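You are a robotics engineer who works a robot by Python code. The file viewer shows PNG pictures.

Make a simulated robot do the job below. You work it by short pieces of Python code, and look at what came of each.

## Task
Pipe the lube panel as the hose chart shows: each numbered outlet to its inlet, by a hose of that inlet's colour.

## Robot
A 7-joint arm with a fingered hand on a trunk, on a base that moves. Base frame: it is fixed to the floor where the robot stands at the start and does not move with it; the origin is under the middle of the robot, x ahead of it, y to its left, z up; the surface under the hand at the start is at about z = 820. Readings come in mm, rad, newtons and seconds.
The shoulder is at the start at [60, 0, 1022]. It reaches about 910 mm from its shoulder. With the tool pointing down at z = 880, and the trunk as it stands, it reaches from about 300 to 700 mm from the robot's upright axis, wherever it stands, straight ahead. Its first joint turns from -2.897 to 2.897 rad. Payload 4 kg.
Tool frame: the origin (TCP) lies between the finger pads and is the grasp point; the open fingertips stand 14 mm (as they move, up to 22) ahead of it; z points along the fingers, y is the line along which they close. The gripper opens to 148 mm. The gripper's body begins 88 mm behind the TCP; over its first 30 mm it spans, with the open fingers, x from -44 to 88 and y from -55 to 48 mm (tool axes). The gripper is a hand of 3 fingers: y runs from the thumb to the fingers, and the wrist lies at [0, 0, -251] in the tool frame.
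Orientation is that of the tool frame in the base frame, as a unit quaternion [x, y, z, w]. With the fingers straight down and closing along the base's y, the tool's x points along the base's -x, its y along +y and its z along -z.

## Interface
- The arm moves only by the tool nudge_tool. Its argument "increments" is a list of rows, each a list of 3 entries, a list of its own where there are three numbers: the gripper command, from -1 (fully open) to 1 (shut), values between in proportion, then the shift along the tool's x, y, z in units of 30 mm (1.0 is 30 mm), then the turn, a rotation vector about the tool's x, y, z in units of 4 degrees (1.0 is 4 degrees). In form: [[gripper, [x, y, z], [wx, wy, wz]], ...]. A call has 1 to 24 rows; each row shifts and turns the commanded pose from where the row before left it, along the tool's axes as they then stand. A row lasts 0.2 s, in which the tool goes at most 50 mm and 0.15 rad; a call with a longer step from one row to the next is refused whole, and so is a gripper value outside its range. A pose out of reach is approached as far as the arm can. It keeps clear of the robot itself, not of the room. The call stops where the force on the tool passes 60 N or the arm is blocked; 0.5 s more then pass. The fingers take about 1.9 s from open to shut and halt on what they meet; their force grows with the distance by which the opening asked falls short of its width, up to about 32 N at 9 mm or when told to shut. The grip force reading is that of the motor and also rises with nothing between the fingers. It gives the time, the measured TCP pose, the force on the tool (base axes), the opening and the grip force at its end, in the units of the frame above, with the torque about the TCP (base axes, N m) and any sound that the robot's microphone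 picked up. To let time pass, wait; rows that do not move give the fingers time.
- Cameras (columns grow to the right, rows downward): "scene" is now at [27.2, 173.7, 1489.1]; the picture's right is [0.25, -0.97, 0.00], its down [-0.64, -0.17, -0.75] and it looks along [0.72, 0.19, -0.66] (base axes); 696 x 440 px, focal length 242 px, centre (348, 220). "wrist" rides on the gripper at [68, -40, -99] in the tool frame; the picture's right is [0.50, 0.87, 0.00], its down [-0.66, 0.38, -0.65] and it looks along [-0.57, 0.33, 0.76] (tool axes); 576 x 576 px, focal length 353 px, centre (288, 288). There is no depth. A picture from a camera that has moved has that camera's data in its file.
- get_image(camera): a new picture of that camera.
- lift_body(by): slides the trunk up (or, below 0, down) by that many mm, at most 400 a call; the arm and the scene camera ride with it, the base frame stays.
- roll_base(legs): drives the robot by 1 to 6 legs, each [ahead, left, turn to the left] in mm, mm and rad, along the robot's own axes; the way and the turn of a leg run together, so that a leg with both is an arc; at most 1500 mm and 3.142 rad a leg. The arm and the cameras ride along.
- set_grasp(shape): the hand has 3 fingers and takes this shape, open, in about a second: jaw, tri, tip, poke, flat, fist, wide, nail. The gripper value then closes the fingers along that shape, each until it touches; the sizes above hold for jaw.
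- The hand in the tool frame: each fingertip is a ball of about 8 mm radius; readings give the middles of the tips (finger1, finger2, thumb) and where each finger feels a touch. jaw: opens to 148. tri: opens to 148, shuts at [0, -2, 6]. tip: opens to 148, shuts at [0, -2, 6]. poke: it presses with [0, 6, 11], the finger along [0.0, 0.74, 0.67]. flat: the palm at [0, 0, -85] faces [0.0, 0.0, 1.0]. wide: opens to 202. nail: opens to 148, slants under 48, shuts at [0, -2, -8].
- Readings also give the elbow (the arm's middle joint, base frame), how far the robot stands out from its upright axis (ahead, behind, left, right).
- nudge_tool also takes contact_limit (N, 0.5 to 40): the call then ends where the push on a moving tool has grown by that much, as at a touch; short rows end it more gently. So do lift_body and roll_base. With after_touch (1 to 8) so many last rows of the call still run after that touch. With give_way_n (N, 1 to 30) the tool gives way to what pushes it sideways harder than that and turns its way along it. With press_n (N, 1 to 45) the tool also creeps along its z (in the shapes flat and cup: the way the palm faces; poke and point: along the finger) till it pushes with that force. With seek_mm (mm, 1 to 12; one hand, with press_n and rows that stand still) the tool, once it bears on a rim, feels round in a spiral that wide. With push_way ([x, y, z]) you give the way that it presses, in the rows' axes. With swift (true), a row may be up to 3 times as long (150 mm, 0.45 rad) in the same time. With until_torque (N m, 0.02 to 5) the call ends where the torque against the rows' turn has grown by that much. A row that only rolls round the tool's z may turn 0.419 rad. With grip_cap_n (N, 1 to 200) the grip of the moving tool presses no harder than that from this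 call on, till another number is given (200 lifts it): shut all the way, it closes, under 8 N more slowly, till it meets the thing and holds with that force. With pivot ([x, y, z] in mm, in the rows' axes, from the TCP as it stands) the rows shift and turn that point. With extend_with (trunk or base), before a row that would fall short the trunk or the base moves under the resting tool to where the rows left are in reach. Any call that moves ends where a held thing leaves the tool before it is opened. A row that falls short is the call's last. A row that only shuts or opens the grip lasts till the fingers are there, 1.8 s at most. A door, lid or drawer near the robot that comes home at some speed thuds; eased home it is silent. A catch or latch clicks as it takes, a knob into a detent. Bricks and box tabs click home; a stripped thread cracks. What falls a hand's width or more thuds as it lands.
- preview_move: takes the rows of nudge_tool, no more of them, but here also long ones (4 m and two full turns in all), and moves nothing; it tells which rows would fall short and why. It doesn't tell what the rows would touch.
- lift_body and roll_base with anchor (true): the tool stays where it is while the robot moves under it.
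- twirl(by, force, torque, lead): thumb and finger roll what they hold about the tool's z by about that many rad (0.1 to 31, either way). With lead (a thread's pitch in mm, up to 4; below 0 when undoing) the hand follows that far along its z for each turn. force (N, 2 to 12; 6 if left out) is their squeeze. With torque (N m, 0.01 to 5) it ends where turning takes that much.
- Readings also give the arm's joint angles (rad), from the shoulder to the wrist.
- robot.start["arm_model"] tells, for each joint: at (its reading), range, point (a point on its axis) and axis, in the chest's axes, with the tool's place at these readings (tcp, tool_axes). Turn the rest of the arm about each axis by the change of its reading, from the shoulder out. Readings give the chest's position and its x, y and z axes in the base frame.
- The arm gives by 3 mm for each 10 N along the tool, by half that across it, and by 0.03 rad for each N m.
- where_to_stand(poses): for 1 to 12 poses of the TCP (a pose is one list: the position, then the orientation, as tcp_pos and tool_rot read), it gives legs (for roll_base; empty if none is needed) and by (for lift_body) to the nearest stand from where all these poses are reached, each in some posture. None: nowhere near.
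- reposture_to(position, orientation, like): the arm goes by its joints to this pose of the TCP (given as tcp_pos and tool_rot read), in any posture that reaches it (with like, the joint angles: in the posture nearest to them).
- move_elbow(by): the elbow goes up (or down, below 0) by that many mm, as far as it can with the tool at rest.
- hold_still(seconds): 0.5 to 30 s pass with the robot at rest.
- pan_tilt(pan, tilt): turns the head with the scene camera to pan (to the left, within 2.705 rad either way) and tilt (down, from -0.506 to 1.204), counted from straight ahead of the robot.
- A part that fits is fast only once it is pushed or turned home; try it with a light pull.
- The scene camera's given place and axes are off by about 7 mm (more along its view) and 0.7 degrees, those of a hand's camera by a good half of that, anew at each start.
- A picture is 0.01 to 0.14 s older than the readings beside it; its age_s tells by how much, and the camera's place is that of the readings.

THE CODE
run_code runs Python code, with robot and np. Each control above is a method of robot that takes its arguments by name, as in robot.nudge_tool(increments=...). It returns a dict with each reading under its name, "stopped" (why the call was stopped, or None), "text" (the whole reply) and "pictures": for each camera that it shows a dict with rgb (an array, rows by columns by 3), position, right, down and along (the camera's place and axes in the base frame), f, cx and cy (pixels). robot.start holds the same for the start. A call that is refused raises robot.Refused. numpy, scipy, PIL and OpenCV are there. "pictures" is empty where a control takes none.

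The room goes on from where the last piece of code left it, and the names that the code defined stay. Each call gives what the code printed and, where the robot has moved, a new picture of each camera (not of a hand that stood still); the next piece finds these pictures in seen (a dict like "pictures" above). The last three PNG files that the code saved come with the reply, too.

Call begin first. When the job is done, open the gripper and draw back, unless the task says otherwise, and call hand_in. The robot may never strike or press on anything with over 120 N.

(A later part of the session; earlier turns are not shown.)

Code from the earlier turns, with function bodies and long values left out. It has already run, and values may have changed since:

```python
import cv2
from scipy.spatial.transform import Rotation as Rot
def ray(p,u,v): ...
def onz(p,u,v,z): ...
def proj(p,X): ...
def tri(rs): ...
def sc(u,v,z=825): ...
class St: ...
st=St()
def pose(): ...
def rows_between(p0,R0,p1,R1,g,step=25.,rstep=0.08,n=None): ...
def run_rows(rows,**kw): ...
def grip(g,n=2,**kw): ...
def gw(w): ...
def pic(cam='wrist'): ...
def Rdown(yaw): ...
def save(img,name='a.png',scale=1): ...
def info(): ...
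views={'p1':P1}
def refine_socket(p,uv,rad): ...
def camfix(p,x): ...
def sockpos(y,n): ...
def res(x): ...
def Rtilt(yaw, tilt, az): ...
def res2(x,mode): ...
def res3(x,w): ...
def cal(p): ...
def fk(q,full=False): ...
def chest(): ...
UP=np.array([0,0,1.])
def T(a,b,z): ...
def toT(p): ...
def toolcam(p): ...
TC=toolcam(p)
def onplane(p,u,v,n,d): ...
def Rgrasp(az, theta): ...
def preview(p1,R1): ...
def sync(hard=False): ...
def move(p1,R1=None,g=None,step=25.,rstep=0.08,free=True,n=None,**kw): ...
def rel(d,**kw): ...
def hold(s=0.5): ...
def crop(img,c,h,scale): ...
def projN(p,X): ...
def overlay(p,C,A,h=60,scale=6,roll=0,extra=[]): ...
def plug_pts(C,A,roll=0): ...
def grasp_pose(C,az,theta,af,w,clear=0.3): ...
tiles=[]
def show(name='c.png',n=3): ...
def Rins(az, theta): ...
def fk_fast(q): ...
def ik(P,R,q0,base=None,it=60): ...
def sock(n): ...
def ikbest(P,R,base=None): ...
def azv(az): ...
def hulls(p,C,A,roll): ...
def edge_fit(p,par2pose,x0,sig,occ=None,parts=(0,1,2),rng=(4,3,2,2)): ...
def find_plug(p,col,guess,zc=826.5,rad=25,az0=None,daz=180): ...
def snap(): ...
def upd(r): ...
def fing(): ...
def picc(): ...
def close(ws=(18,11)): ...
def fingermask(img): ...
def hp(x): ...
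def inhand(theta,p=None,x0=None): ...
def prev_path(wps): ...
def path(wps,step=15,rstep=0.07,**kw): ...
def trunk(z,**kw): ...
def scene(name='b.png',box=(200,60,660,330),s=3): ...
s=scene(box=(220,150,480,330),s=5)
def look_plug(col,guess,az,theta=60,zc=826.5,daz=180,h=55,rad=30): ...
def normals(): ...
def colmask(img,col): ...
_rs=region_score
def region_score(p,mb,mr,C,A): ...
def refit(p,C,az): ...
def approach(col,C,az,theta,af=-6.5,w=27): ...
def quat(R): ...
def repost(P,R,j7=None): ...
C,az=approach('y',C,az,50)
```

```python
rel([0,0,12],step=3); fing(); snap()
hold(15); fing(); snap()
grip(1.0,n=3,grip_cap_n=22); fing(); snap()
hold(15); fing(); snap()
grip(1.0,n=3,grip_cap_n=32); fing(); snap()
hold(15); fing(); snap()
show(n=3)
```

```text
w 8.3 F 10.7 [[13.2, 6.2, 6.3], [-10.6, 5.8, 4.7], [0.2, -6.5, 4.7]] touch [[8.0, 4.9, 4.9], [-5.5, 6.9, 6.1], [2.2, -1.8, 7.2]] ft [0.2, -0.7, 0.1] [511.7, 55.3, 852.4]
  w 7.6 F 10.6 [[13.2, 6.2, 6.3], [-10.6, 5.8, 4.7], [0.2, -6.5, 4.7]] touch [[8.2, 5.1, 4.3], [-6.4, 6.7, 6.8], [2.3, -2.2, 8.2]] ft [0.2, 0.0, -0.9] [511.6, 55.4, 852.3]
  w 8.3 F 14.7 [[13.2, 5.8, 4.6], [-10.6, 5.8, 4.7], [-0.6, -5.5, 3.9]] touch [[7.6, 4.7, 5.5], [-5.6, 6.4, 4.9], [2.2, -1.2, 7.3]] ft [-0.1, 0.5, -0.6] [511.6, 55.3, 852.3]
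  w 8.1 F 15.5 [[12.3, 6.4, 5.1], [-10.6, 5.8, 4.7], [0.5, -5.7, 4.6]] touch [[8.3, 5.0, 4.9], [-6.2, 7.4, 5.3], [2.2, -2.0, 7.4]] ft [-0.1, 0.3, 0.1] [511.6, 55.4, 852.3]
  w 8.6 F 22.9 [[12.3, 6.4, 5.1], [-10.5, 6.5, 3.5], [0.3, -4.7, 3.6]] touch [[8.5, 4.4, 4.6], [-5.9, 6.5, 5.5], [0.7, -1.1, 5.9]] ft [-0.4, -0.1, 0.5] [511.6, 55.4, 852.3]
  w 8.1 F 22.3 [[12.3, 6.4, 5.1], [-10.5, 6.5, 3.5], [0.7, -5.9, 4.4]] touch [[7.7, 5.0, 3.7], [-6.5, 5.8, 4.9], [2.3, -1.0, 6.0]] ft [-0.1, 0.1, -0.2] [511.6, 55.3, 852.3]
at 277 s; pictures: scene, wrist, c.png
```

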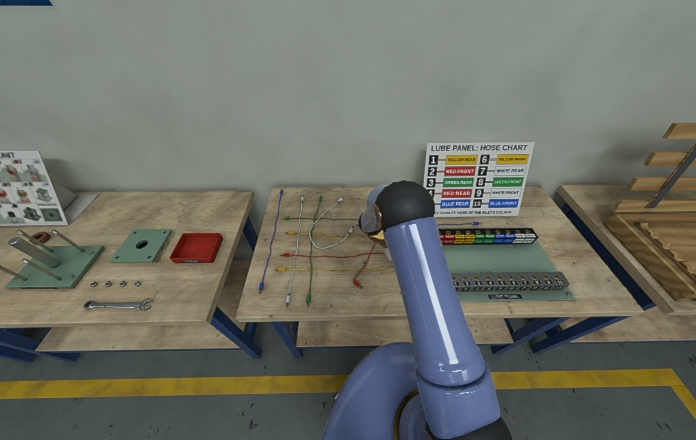

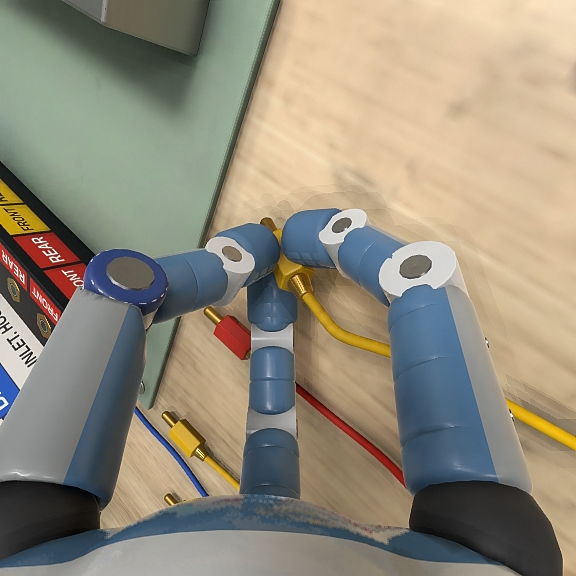

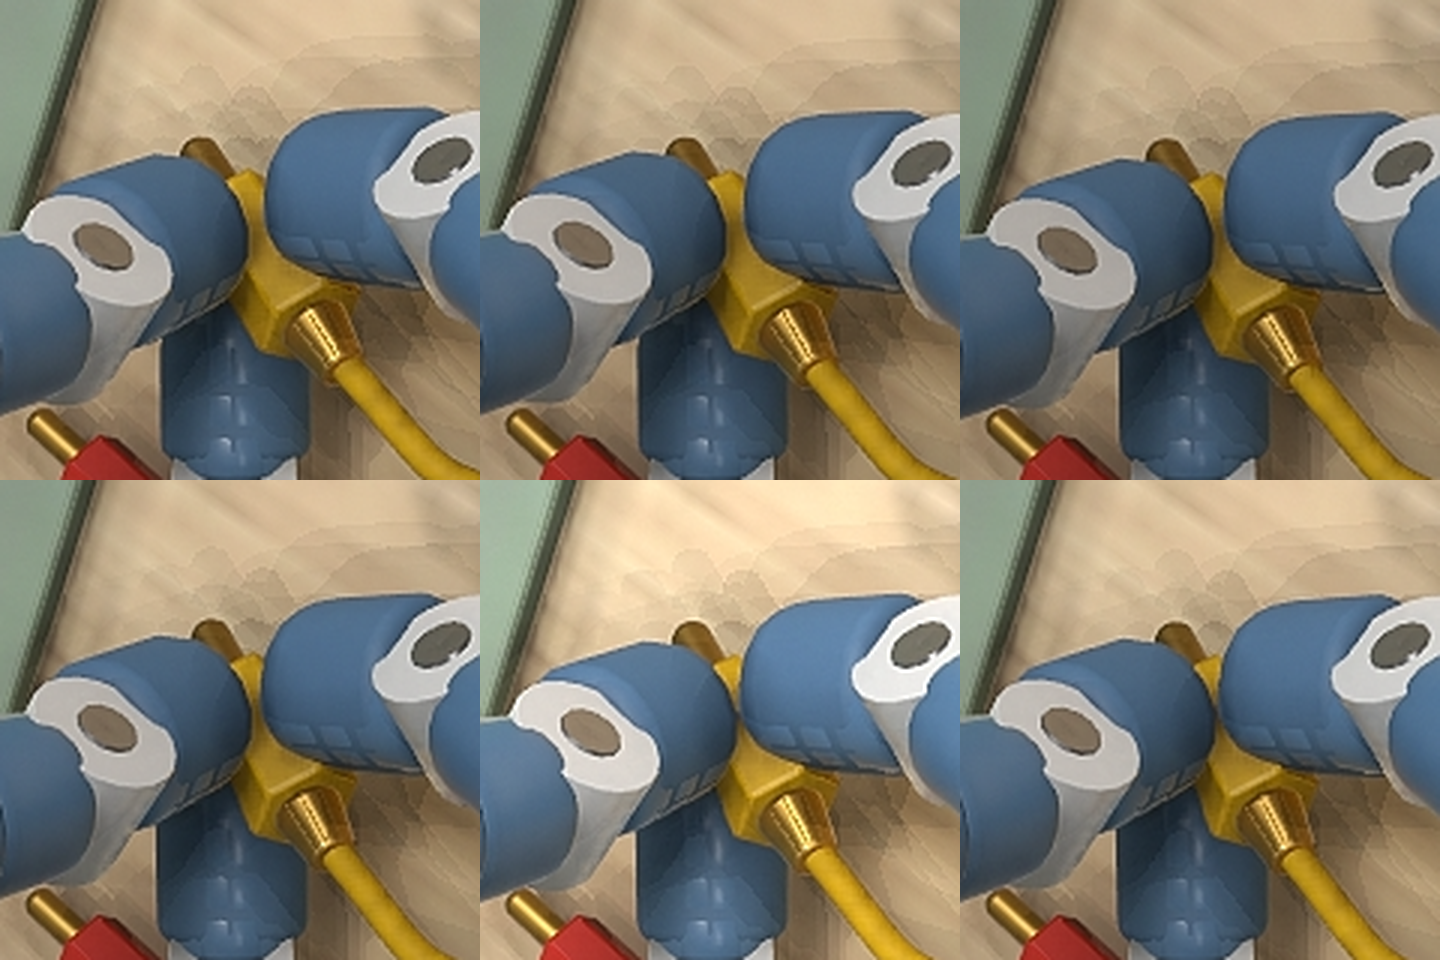

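```python
def hp(x):
    th,ps=np.radians(x[3]),np.radians(x[4])
    A=np.array([np.sin(ps),-np.sin(th)*np.cos(ps),np.cos(th)*np.cos(ps)])
    return np.array(x[:3]),A,(x[5] if len(x)>5 else 0)
def plug_pts(C,A,roll=0):
    A=A/np.linalg.norm(A)
    if abs(C[2])<100: s=np.array([1.,0,0])-A*A[0]     # tool frame
    else:
        s=np.cross(A,UP)
        if np.linalg.norm(s)<1e-3: s=np.array([1.,0,0])
    s=s/np.linalg.norm(s); h=np.cross(s,A)
    def ring(t,r,n=16,ph=0): 
        an=np.arange(n)*2*np.pi/n+ph
        return C+A*t+r*(np.outer(np.cos(an),h)+np.outer(np.sin(an),s))
    return [np.vstack([ring(25,1.6),ring(23.8,2.85),ring(11,2.85)]),np.vstack([ring(11,7.5,6,roll+np.pi/6),ring(-11,7.5,6,roll+np.pi/6)]),np.vstack([ring(-11,4.2),ring(-19,2.8)])]
def overlay(p,C,A,h=60,scale=6,roll=0,extra=[],cen=None):
    im,o=crop(p['rgb'],proj(p,C) if cen is None else cen,h,scale); im=im.copy(); PP=plug_pts(C,A,roll)
    for P in PP:
        uv=((projN(p,P)-o)*scale).astype(np.int32); cv2.polylines(im,[cv2.convexHull(uv)],True,(255,0,255),1)
    cv2.polylines(im,[((projN(p,PP[1][6:])-o)*scale).astype(np.int32)],True,(255,0,255),1)
    for X in extra:
        uv=((proj(p,X)-o)*scale).astype(int); cv2.drawMarker(im,tuple(int(x) for x in uv),(0,255,255),cv2.MARKER_CROSS,14,1)
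    return im,o
p=pic(); q=dict(TC);q['rgb']=p['rgb']
tipuv=(195+(1170-960)/3,170+(622-480)/3); feuv=(195+(1288-960)/3,170+(852-480)/3)
for x_ in (-1,0,1):
    t=onplane(TC,*tipuv,[1,0,0],x_); f=onplane(TC,*feuv,[1,0,0],x_); print(t,f,np.linalg.norm(t-f),np.degrees(np.arctan2(-(t-f)[1],(t-f)[2])))
t=onplane(TC,*tipuv,[1,0,0],0.5); f=onplane(TC,*feuv,[1,0,0],0.5); A_=(t-f)/np.linalg.norm(t-f)
x0=np.r_[(t+f)/2-3*A_,np.degrees(np.arctan2(-A_[1],A_[2])),0,0]
for sg in (1.0,6):
    x,e,n=edge_fit(q,hp,x0,np.array([sg*0.5,3,3,8,sg,0.3]),occ=fingermask(p['rgb']),rng=(4,3,2,2)); C_,A_,ro=hp(x); print(x,e,n,C_+25*A_)
    tiles.append(overlay(q,C_,A_,h=55,scale=7,roll=ro)[0])
show()
```

```text
[-1.   -4.53 35.41] [-1.   13.93 -4.69] 44.14822170436592 24.71026145471495
[ 0.   -4.96 33.51] [ 0.   13.24 -6.04] 43.53776215657276 24.710261454714946
[ 1.   -5.39 31.61] [ 1.   12.56 -7.38] 42.92730260877958 24.710261454714953
[-1.8   6.69 12.3  24.94 -1.19 -0.3 ] 0.21289622190620955 38 [-2.32 -3.85 34.96]
[-1.18  6.24 11.43 24.29 -1.74 -0.27] 0.2081323669476084 36 [-1.94 -4.03 34.21]
at 277 s; pictures: c.png
```

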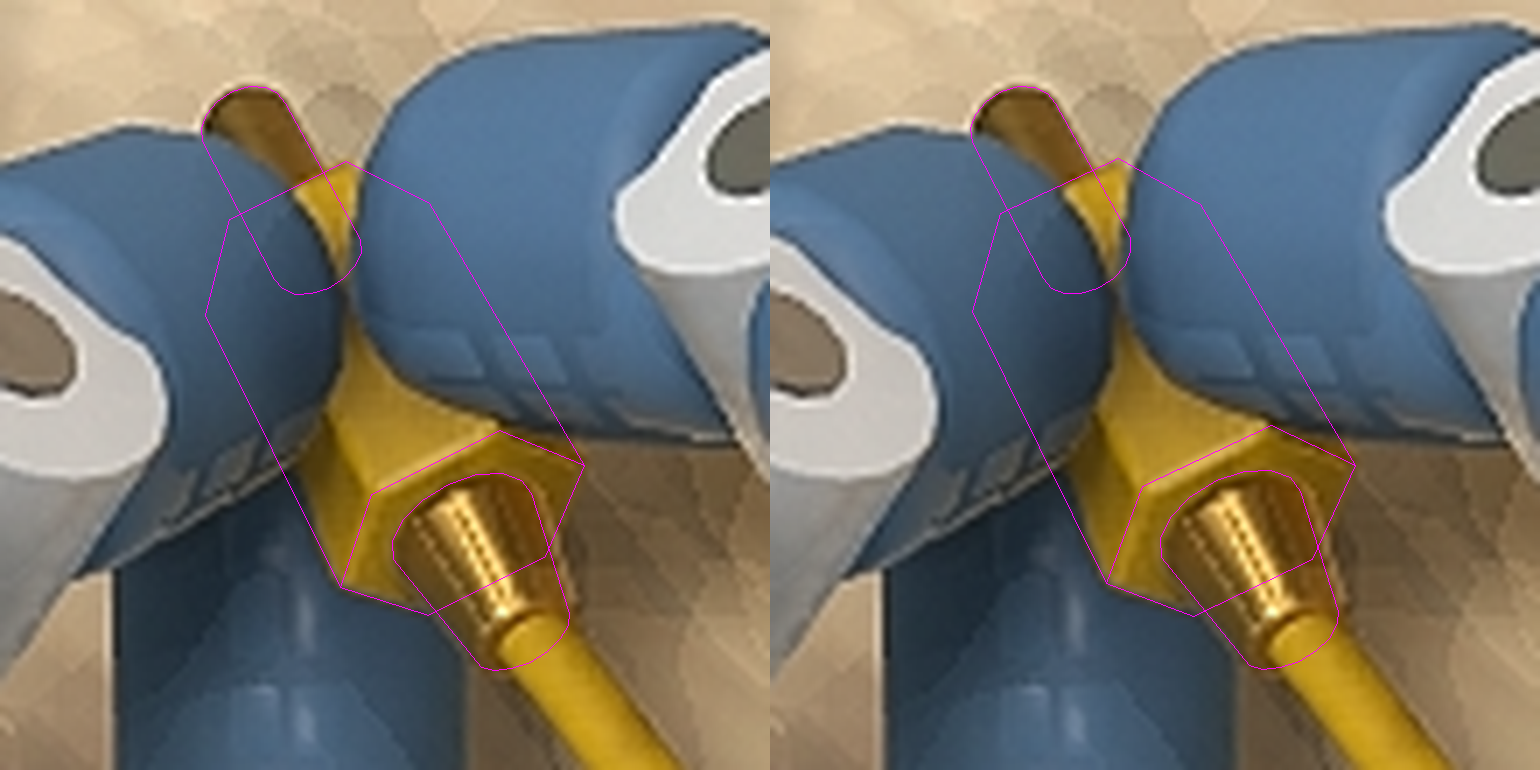

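```python
rel([0,0,-18],step=1.5,contact_limit=1.5); grip(gw(27)); fing(); rel([0,0,60],step=10)
g=onz(s,220+655/5,150+402/5,826); g2=onz(s,220+625/5,150+445/5,826); az0=np.degrees(np.arctan2(*(g-g2)[1::-1])); print(toT(g),az0)
path([(T(-250,170,930),Rgrasp(-40,65))],step=25,rstep=0.1)
C,az=look_plug('w',g,az0,daz=48)
show()
```

```text
STOPPED: stopped in row 9: the force on the tool changed by as much as was asked; the commanded pose now lies on the ro
  w 27.8 F 0.1 [[19.4, 10.8, 5.5], [-18.9, 11.2, 5.9], [0.2, -20.8, 5.9]] touch None ft [0.4, -0.3, -0.7] [510.9, 56.0, 841.8]
[-339.21  236.8   826.  ] -14.296430765929202
at [-250.    169.8   930.13] q [-0.449, 0.757, 0.176, 1.574, -0.763, 0.836, -1.342] w 28.4 F 0.1 ft [0.7, 0.0, 0.3]
at [-343.06  229.89  881.75] q [-0.565, 0.951, 0.185, 1.401, -0.974, 0.693, -1.501] w 28.4 F 0.1 ft [0.2, -0.4, -0.2]
plug w [622.47 306.91 826.5 ] T [-330.03  241.06] az -12.3 roll -0.17 score 0.86 edge 0.22 n 137
at 288 s; pictures: scene, wrist, c.png
```

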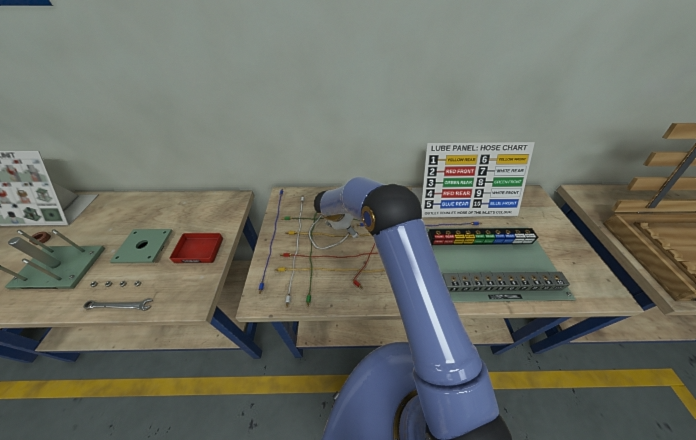

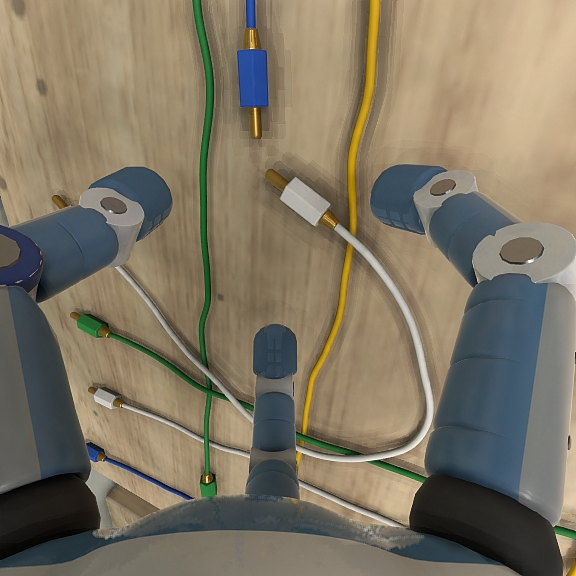

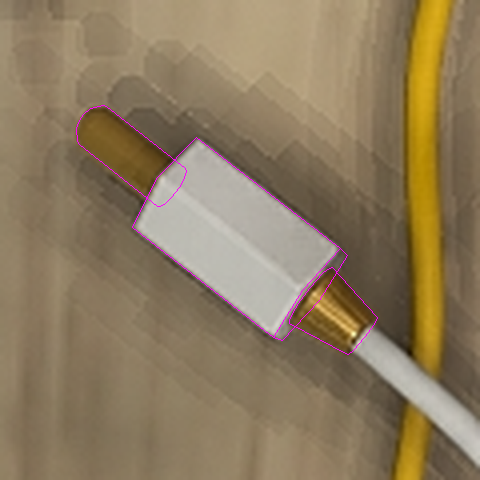

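```python
C,az=approach('w',C,az,50)
grip(1.0,n=3,grip_cap_n=3); fing(); snap()
grip(1.0,n=3,grip_cap_n=6); fing(); snap()
rel([0,0,12],step=3); fing(); snap()
grip(1.0,n=3,grip_cap_n=12); fing(); snap()
hold(5); fing(); snap()
show(n=3)
```

```text
at [-331.59  238.11  861.99] q [-0.73, 0.981, -0.038, 1.499, -1.225, 0.545, -1.155] w 79.5 F 0.1 ft [0.1, 0.0, -0.6]
  refit [ 0.28 -1.06  0.  ] daz -0.1 edge 0.26 n 131
STOPPED: stopped in row 5: the force on the tool changed by as much as was asked; the commanded pose now lies on the ro
  contact dz 1.3
  w 6.9 F 3.0 [[11.9, 6.4, 5.3], [-10.4, 5.2, 6.0], [-0.1, -5.6, 5.6]] touch [[6.3, 7.6, 8.6], [-4.4, 7.2, 7.4], [-1.9, 0.7, 9.2]] ft [-0.4, 0.4, 1.1] [619.5, 307.2, 840.9]
  w 7.0 F 5.1 [[11.0, 4.8, 4.2], [-10.3, 5.1, 5.2], [0.4, -4.1, 4.2]] touch [[5.7, 7.4, 6.4], [-4.9, 4.7, 5.8], None] ft [0.0, 0.4, 0.5] [619.6, 307.1, 840.9]
  w 5.8 F 6.1 [[10.5, 4.6, 4.7], [-10.3, 5.1, 5.2], [0.4, -4.1, 4.2]] touch [[6.2, 7.2, 7.5], [-5.1, 5.3, 6.7], None] ft [0.1, -0.4, 0.5] [619.0, 306.2, 852.4]
  w 6.1 F 11.9 [[10.5, 4.6, 4.7], [-10.3, 5.1, 5.2], [-0.1, -3.5, 3.2]] touch [[5.6, 5.9, 9.8], [-5.1, 4.4, 8.5], None] ft [0.1, 0.1, 1.2] [619.0, 306.2, 852.1]
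  w 6.1 F 11.6 [[10.5, 4.6, 4.7], [-10.3, 5.1, 5.2], [-0.1, -3.5, 3.2]] touch [[5.9, 6.9, 9.9], [-4.5, 4.7, 8.9], None] ft [-0.5, -0.4, 0.2] [619.1, 306.2, 852.1]
at 303 s; pictures: scene, wrist, c.png
```

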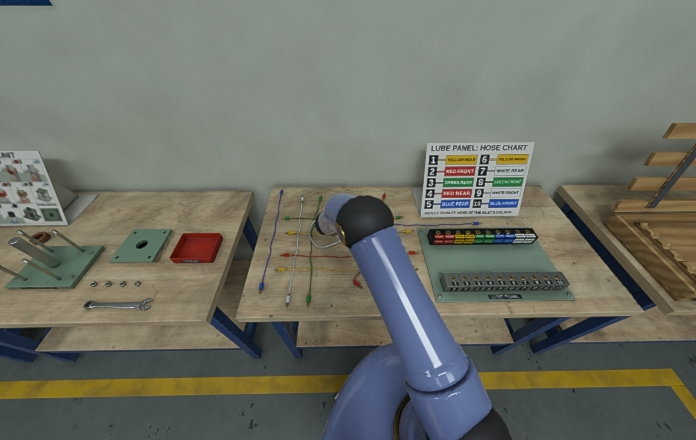

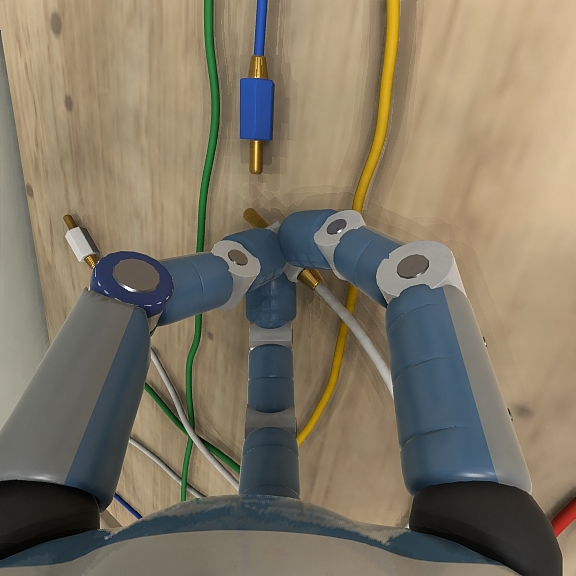

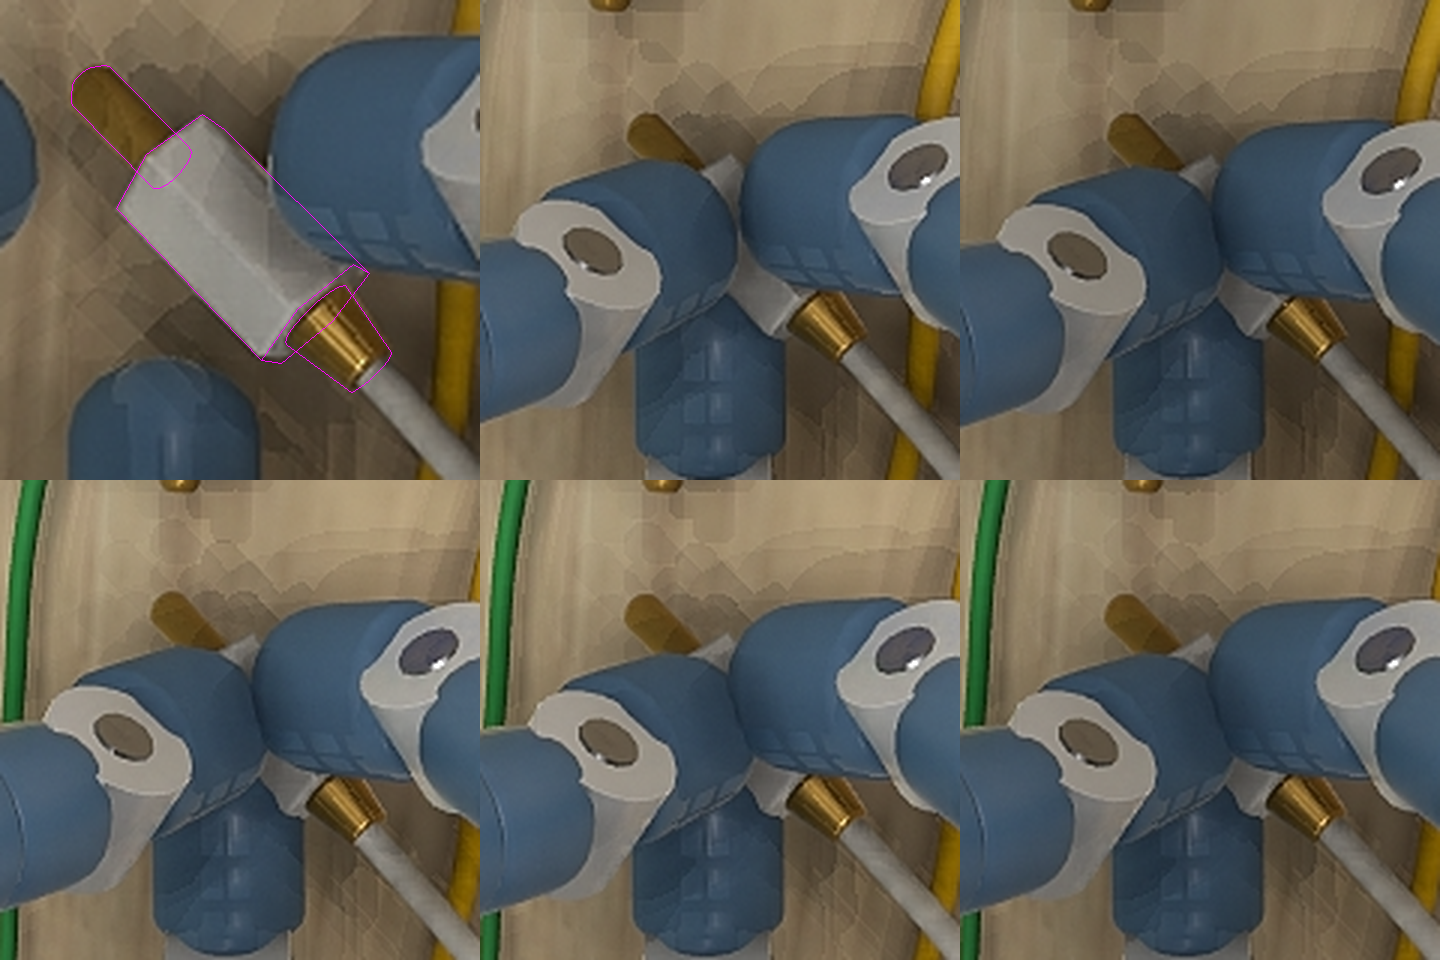

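```python
rel([0,0,-18],step=1.5,contact_limit=1.5); grip(gw(27),grip_cap_n=3); rel([0,0,8],step=4); hold(); sync()
C,az=refit(picc(),C,az)
P,R=grasp_pose(C,az,48,-7.5,20)
move(P+UP*4,R,step=4,free=False)
move(P+UP*1.5,step=1,free=False); grip(gw(20),grip_cap_n=3); fing()
move(P-UP*3,step=1,contact_limit=3,free=False); print(st.cp[2]-P[2]); fing(); snap()
rel([0,0,-2.0],g=1.0,n=4,free=False); grip(1.0,n=2); fing(); snap()
grip(1.0,n=3,grip_cap_n=6); fing(); snap()
rel([0,0,14],step=2); fing(); snap()
grip(1.0,n=3,grip_cap_n=12); fing(); snap()
show(n=3)
```

```text
STOPPED: stopped in row 11: the force on the tool changed by as much as was asked; the commanded pose now lies on the r
  refit [-0.52 -2.52  0.  ] daz 1.3 edge 0.26 n 126
  w 19.5 F 0.1 [[15.7, 9.2, 5.9], [-14.9, 9.4, 5.9], [0.0, -18.5, 6.2]] touch None ft [-0.3, 0.9, 0.0] [616.8, 305.0, 840.8]
STOPPED: stopped in row 5: the force on the tool changed by as much as was asked; the commanded pose now lies on the ro
-1.1483270616838581
  w 19.4 F 0.1 [[15.5, 7.8, 6.1], [-14.4, 8.4, 5.7], [0.0, -18.5, 6.2]] touch [[12.0, 10.8, 15.2], [-10.2, 11.1, 14.4], None] ft [0.5, 0.5, 2.6] [617.4, 305.5, 837.8]
  w 6.2 F 3.2 [[12.7, 5.8, 6.1], [-12.1, 6.2, 5.6], [-0.1, -6.9, 6.0]] touch [[7.0, 7.7, 8.5], [-7.3, 7.8, 7.7], [-0.3, -2.2, 10.2]] ft [0.1, 0.0, 4.1] [617.3, 304.7, 839.4]
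  w 6.8 F 5.0 [[12.3, 5.6, 5.2], [-11.4, 5.2, 5.2], [-0.7, -6.8, 4.9]] touch [[6.6, 7.4, 7.4], [-6.0, 7.1, 6.6], [0.8, -3.6, 9.5]] ft [1.0, 0.1, 3.4] [617.6, 304.7, 839.3]
  w 4.0 F 5.9 [[11.5, 5.3, 4.6], [-9.6, 4.4, 4.7], [0.6, -3.8, 6.0]] touch [[6.4, 5.9, 8.4], [-5.7, 4.7, 8.0], None] ft [0.4, -1.0, 0.7] [618.2, 303.9, 849.6]
  w 4.8 F 12.3 [[10.6, 4.7, 4.6], [-9.7, 4.6, 5.1], [-0.7, -3.1, 3.5]] touch [[5.5, 4.4, 10.0], [-5.0, 5.1, 8.9], None] ft [-0.4, -1.0, 0.3] [618.2, 303.8, 849.7]
at 319 s; pictures: scene, wrist, c.png
```

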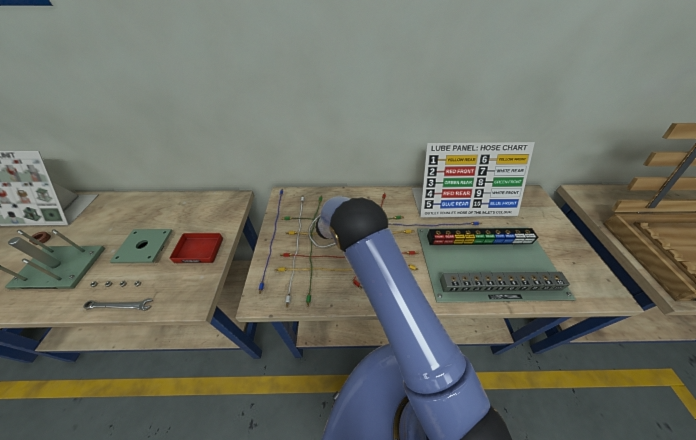

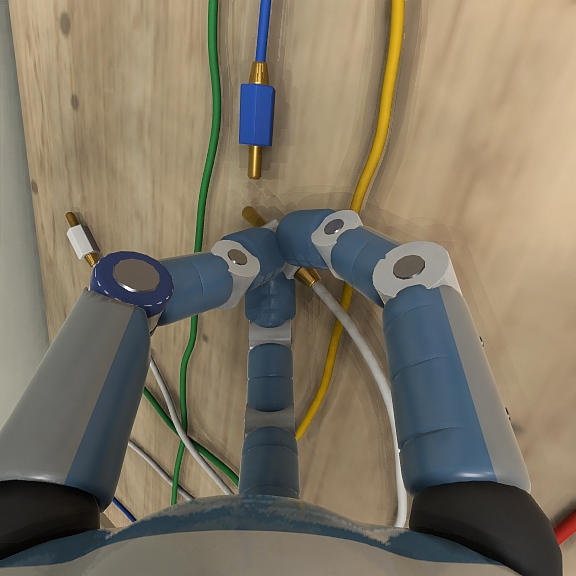

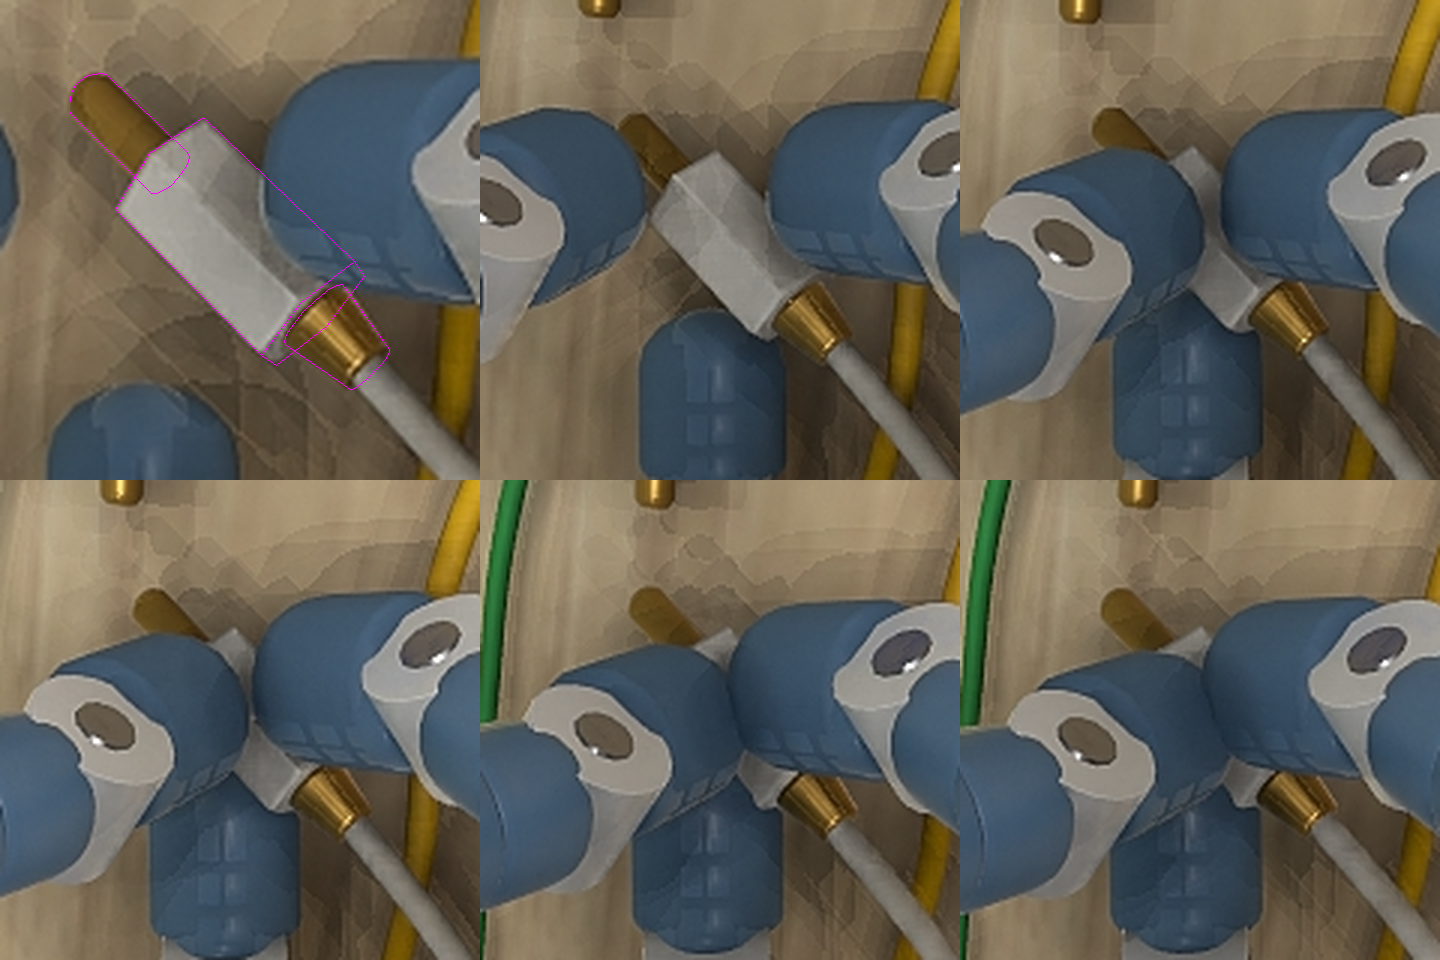

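```python
def brasstip(p):
    m=colmask(p['rgb'],'brass'); m[:185]=0;m[245:]=0;m[:,:215]=0;m[:,285:]=0
    n,lab,stt,cen=cv2.connectedComponentsWithStats(m.astype(np.uint8)); i=1+np.argmax(stt[1:,4]); return cen[i],stt[i]
print(brasstip(snap()))
for k in range(2):
    hold(20); fing(); print(brasstip(snap()))
show()
p=cal(views['a']); 
for k in 'aefk':
    p=cal(views[k])
for n,uv in dict(c1=(1232-1152,104),).items(): pass
a=cal(views['p1']); w0=seen
print([toT(onz(a,u,v,825)) for u,v in [(122,5),(133,395),(110,388)]])
```

```text
(array([252.46, 216.46]), array([242, 206,  24,  20, 305], dtype=int32))
  w 4.7 F 12.2 [[10.6, 4.7, 4.6], [-9.7, 4.6, 5.1], [-0.7, -3.1, 3.5]] touch [[5.5, 4.7, 10.0], [-5.7, 5.2, 9.2], None] ft [0.1, -0.8, 0.8] [618.2, 303.8, 849.6]
(array([252.26, 216.63]), array([241, 206,  25,  21, 302], dtype=int32))
  w 4.7 F 12.2 [[10.6, 4.7, 4.6], [-9.7, 4.6, 5.1], [-0.7, -3.1, 3.5]] touch [[5.6, 5.3, 9.8], [-5.6, 4.8, 9.3], None] ft [0.0, 0.6, 0.8] [618.2, 303.8, 849.6]
(array([252.2 , 216.56]), array([241, 206,  25,  21, 301], dtype=int32))
[array([-59.8 ,  18.94, 825.  ]), array([-57.84, 240.58, 825.  ]), array([-42.84, 235.4 , 825.  ])]
at 359 s; pictures: scene, wrist, c.png
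```

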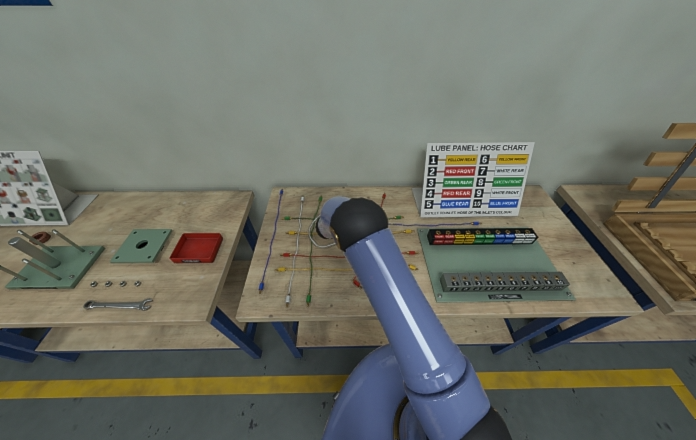

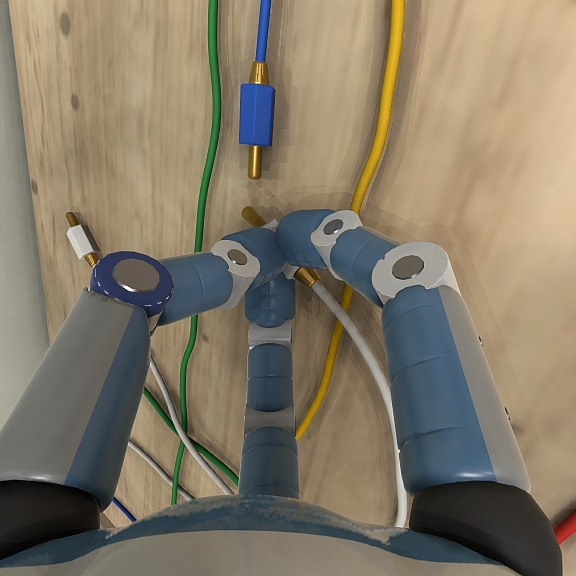

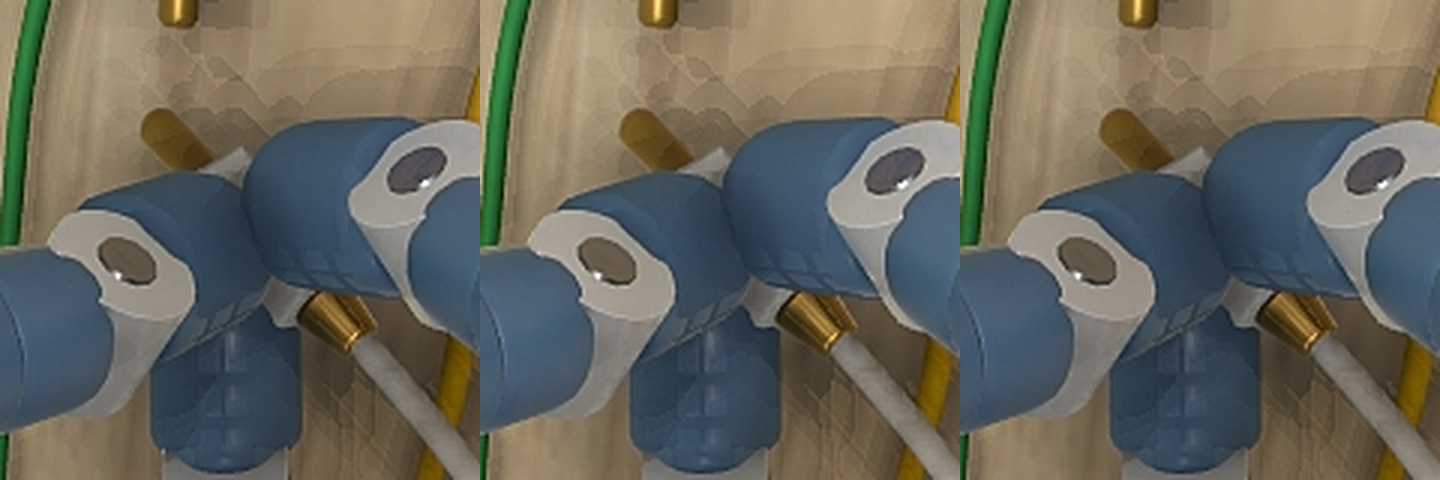

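```python
tiles.clear()
path([(T(-345,260,1000),Rgrasp(-12,45))],step=12); fing(); snap()
path([(T(-365,340,1180),Rgrasp(-12,35))],step=12); fing(); snap()
path([(T(-370,380,1290),Rgrasp(-12,28)),(T(-360,350,1345),Rgrasp(-12,28))],step=8); fing(); snap()
show()
upd(robot.pan_tilt(pan=0.255,tilt=0.6))
```

```text
at [-344.85  259.89 1000.43] q [-0.71, 0.778, 0.033, 1.44, -1.093, 0.724, -1.422] w 4.7 F 11.7 ft [0.1, 0.2, -0.4]
  w 4.7 F 11.7 [[10.6, 4.7, 4.6], [-9.7, 4.6, 5.1], [-0.7, -3.1, 3.5]] touch [[6.0, 4.6, 10.4], [-6.4, 5.5, 10.1], None] ft [0.1, 0.2, -0.4] [636.5, 325.9, 1001.3]
at [-364.85  339.57 1179.88] q [-0.7, 0.866, 0.099, 0.812, -0.991, 1.035, -1.841] w 4.7 F 11.9 ft [-1.0, -0.5, 0.3]
  w 4.7 F 11.9 [[10.6, 4.7, 4.6], [-9.7, 4.6, 5.1], [0.5, -3.2, 2.6]] touch [[6.6, 5.6, 9.9], [-5.7, 4.9, 10.2], None] ft [-1.0, -0.5, 0.3] [706.9, 366.1, 1179.5]
PREVIEW (12 rows each): would fall short: row 7, 8, 9, 10, 11, 12 (row 7: the arm is stretched; short by 7.0 mm and 0.0 rad; no clear posture reaches the last pose from here; it does with the base 71.0 mm ahead and 71.0 to the left; it does with the tool turned by [0.244, -0.052, 0.471] rad about the base axes; with extend_with the robot looks for a place from which the rows are in reach)
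fingertips at the last pose, as now bent (base frame): [[719.0, 353.0, 1340.0], [723.0, 373.0, 1340.0], [723.0, 363.0, 1347.0]]
Traceback (most recent call last):
  File "code35", line 5, in <module>
    path([(T(-370,380,1290),Rgrasp(-12,28)),(T(-360,350,1345),Rgrasp(-12,28))],step=8); fing(); snap()
    ~~~~^^^^^^^^^^^^^^^^^^^^^^^^^^^^^^^^^^^^^^^^^^^^^^^^^^^^^^^^^^^^^^^^^^^^^^^^^^^^^^
  File "code24", line 11, in path
    if not prev_path(wps): raise RuntimeError('not in reach')
                           ^^^^^^^^^^^^^^^^^^^^^^^^^^^^^^^^^^
RuntimeError: not in reach
at 365 s; pictures: scene, wrist
```

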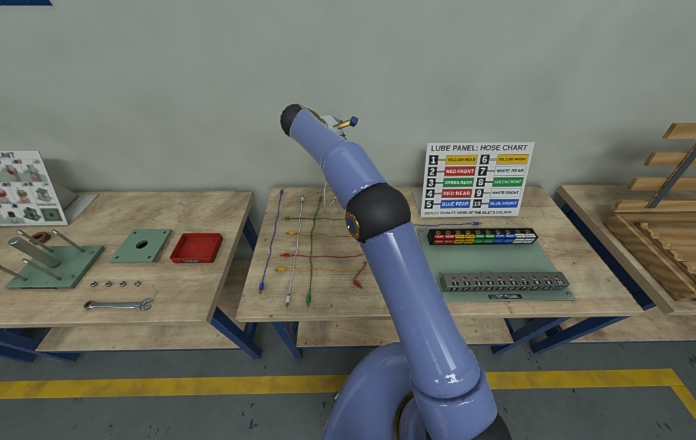

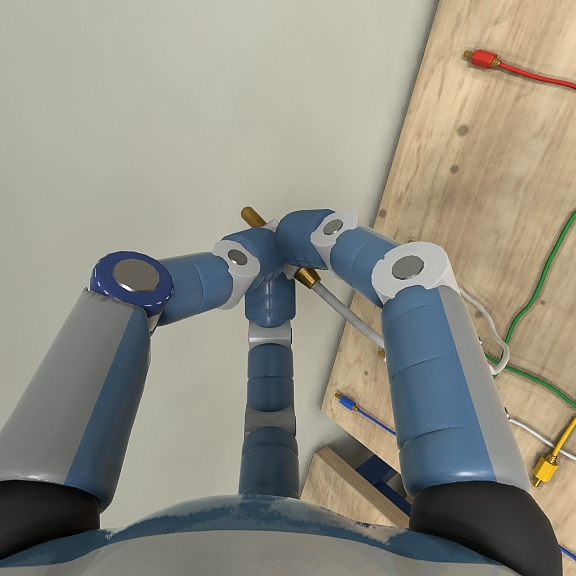

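```python
path([(T(-350,325,1290),Rgrasp(-8,28)),(T(-330,290,1355),Rgrasp(-8,28))],step=8); fing(); snap()
path([(T(-200,170,1355),Rgrasp(-15,32))],step=8); fing(); hold(3); snap()
show()
upd(robot.pan_tilt(pan=0.1,tilt=0.6))
```

```text
at [-330.1   289.65 1355.04] q [-0.675, 0.55, 0.115, 0.904, -0.981, 1.059, -2.032] w 4.7 F 12.0 ft [-1.5, 0.4, 0.2]
  w 4.7 F 12.0 [[10.6, 4.7, 4.6], [-9.7, 4.6, 5.1], [0.5, -3.2, 2.6]] touch [[5.7, 5.4, 10.6], [-5.5, 5.1, 10.0], None] ft [-1.5, 0.4, 0.2] [667.8, 320.0, 1355.2]
at [-200.1   170.03 1355.1 ] q [-0.536, 0.086, 0.061, 1.517, -0.899, 0.965, -1.97] w 4.8 F 12.1 ft [0.6, 0.0, 0.6]
  w 4.8 F 12.1 [[10.6, 4.7, 4.6], [-9.7, 4.6, 5.1], [0.5, -3.2, 2.6]] touch [[7.0, 5.4, 10.7], [-6.4, 4.8, 9.5], None] ft [0.6, 0.0, 0.6] [588.9, 163.1, 1355.5]
at 382 s; pictures: scene, wrist, c.png
```

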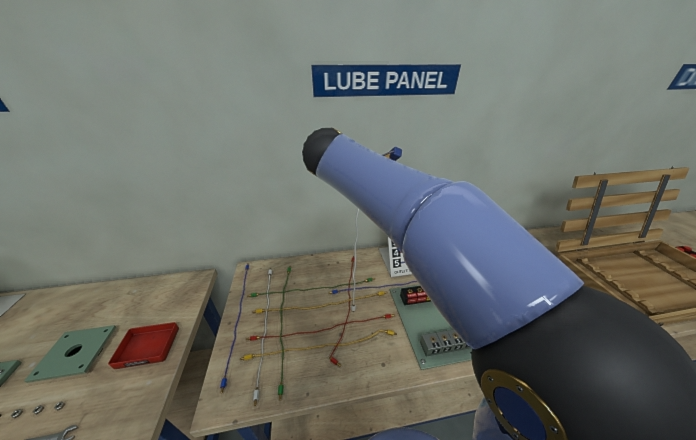

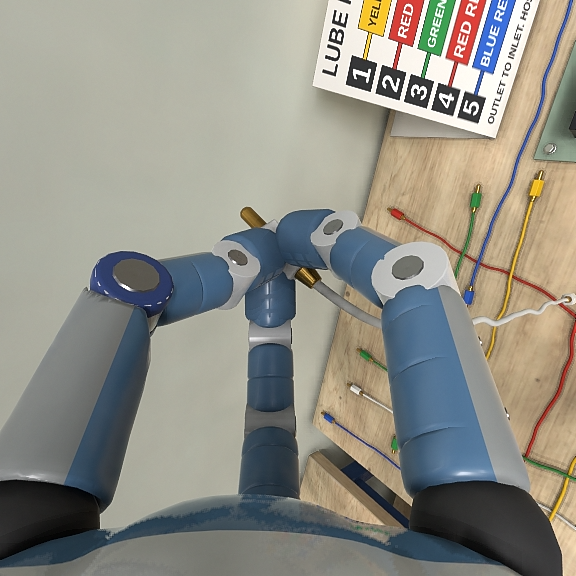

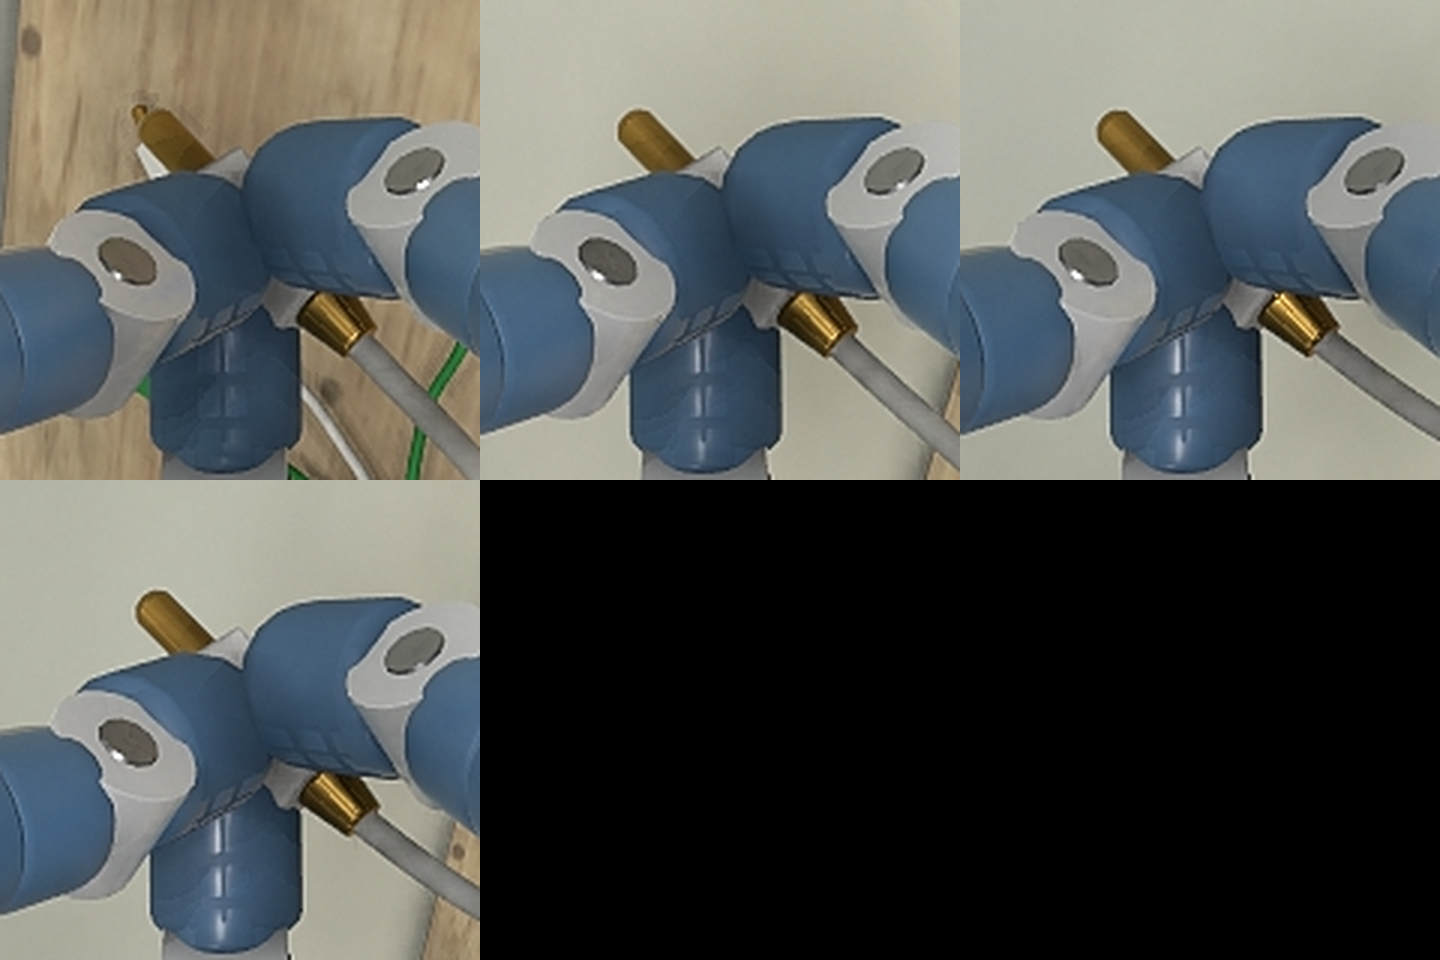

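```python
p=cal(pic()); s=pic('scene')
X,e=tri([ray(p,572,299),ray(s,353,308)]); print(toT(X),e)
path([(T(5,105,1350),Rgrasp(-40,35))],step=8); hold(2)
path([(T(5,105,1300),Rgrasp(-55,40)),(T(40,103,1270),Rgrasp(-65,45)),(T(130,100,1220),Rgrasp(-75,55)),(T(250,100,1120),Rgrasp(-100,75))],step=8); fing()
upd(robot.pan_tilt(pan=-0.1,tilt=0.8))
s=scene(box=(230,120,560,330),s=4)
```

```text
[-235.    140.85  882.71] [6.532978563632212, 6.532978563632227]
at [   4.87  104.77 1350.06] q [-0.326, 0.03, -0.113, 1.564, -0.852, 1.03, -1.969] w 4.8 F 11.9 ft [0.6, -0.2, -0.7]
PREVIEW (6 rows each): would fall short: row 24 (row 24: the arm is stretched; short by 16.0 mm and 0.052 rad; no clear posture reaches the last pose from here; it does with the base 100.0 mm ahead and 0.0 to the left; it does with the tool turned by [-0.052, -0.244, 0.07] rad about the base axes; with extend_with the robot looks for a place from which the rows are in reach)
fingertips at the last pose, as now bent (base frame): [[629.0, -286.0, 1115.0], [650.0, -289.0, 1115.0], [639.0, -294.0, 1119.0]]
Traceback (most recent call last):
  File "code37", line 5, in <module>
    path([(T(5,105,1300),Rgrasp(-55,40)),(T(40,103,1270),Rgrasp(-65,45)),(T(130,100,1220),Rgrasp(-75,55)),(T(250,100,1120),Rgrasp(-100,75))],step=8); fing()
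    ~~~~^^^^^^^^^^^^^^^^^^^^^^^^^^^^^^^^^^^^^^^^^^^^^^^^^^^^^^^^^^^^^^^^^^^^^^^^^^^^^^^^^^^^^^^^^^^^^^^^^^^^^^^^^^^^^^^^^^^^^^^^^^^^^^^^^^^^^^^^^^^^
  File "code24", line 11, in path
    if not prev_path(wps): raise RuntimeError('not in reach')
                           ^^^^^^^^^^^^^^^^^^^^^^^^^^^^^^^^^^
RuntimeError: not in reach
at 391 s; pictures: scene, wrist
```

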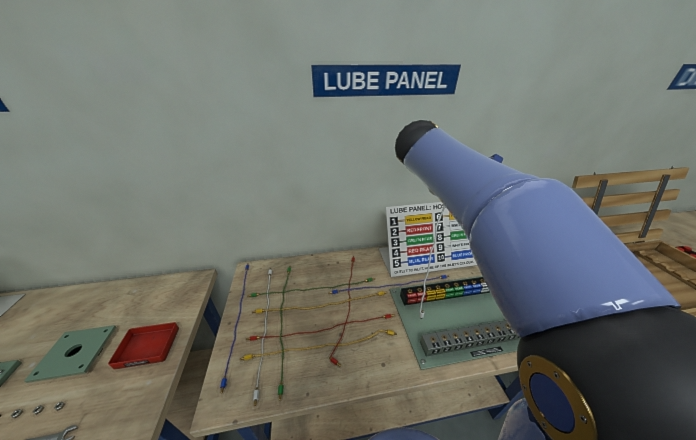

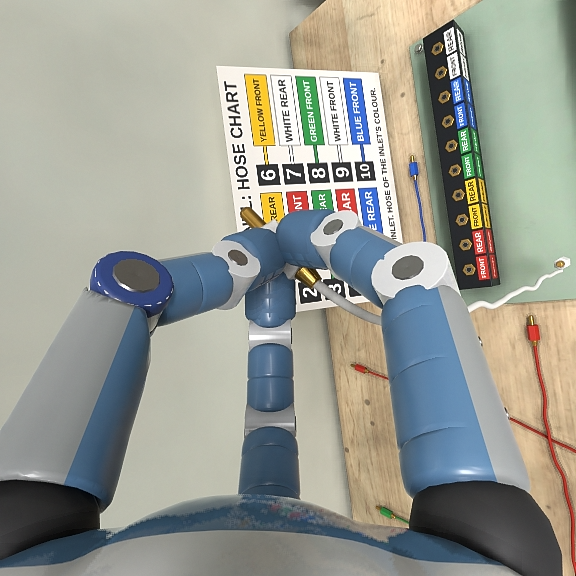

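```python
def base_to(a,b=-441,anchor=False):
    x,y,h=st.r['robot x, y, heading']; tgt=T(a,b,0); d=Rot.from_euler('z',-h).apply(tgt-[x,y,0])
    kw={'anchor':True} if anchor else {}
    upd(robot.roll_base(legs=[[float(d[0]),float(d[1]),float(-h)]],**kw)); hold(); sync(True)
    x,y,h=st.r['robot x, y, heading']; print('base',toT([x,y,0])[:2],h,'tcp',toT(st.cp),'q',st.r['joint angles'])
base_to(0,anchor=True); fing()
path([(T(15,110,1310),Rgrasp(-55,40)),(T(50,105,1280),Rgrasp(-65,45)),(T(140,100,1230),Rgrasp(-75,55)),(T(250,100,1120),Rgrasp(-100,75))],step=8); fing()
upd(robot.pan_tilt(pan=0.15,tilt=0.8))
```

```text
base [   3.97 -440.59] 0.005 tcp [   3.38  102.68 1350.7 ] q [-0.614, 0.157, 0.136, 1.414, -0.977, 1.471, -1.644]
  w 4.8 F 11.9 [[10.6, 4.7, 4.6], [-9.7, 4.6, 5.1], [0.5, -3.2, 2.6]] touch [[5.8, 4.9, 9.9], [-6.3, 5.8, 10.1], None] ft [1.1, 0.0, -0.8] [578.6, -51.4, 1350.7]
at [ 250.12  100.06 1120.08] q [0.033, 0.583, -0.038, 1.189, -0.246, 1.405, -1.414] w 4.8 F 12.9 ft [0.5, 1.1, 0.6]
  w 4.8 F 12.9 [[10.6, 4.7, 4.6], [-9.7, 4.6, 5.1], [0.5, -3.2, 2.6]] touch [[6.2, 4.6, 9.9], [-6.2, 4.5, 10.3], None] ft [0.5, 1.1, 0.6] [642.6, -290.2, 1120.4]
at 414 s; pictures: scene, wrist
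```

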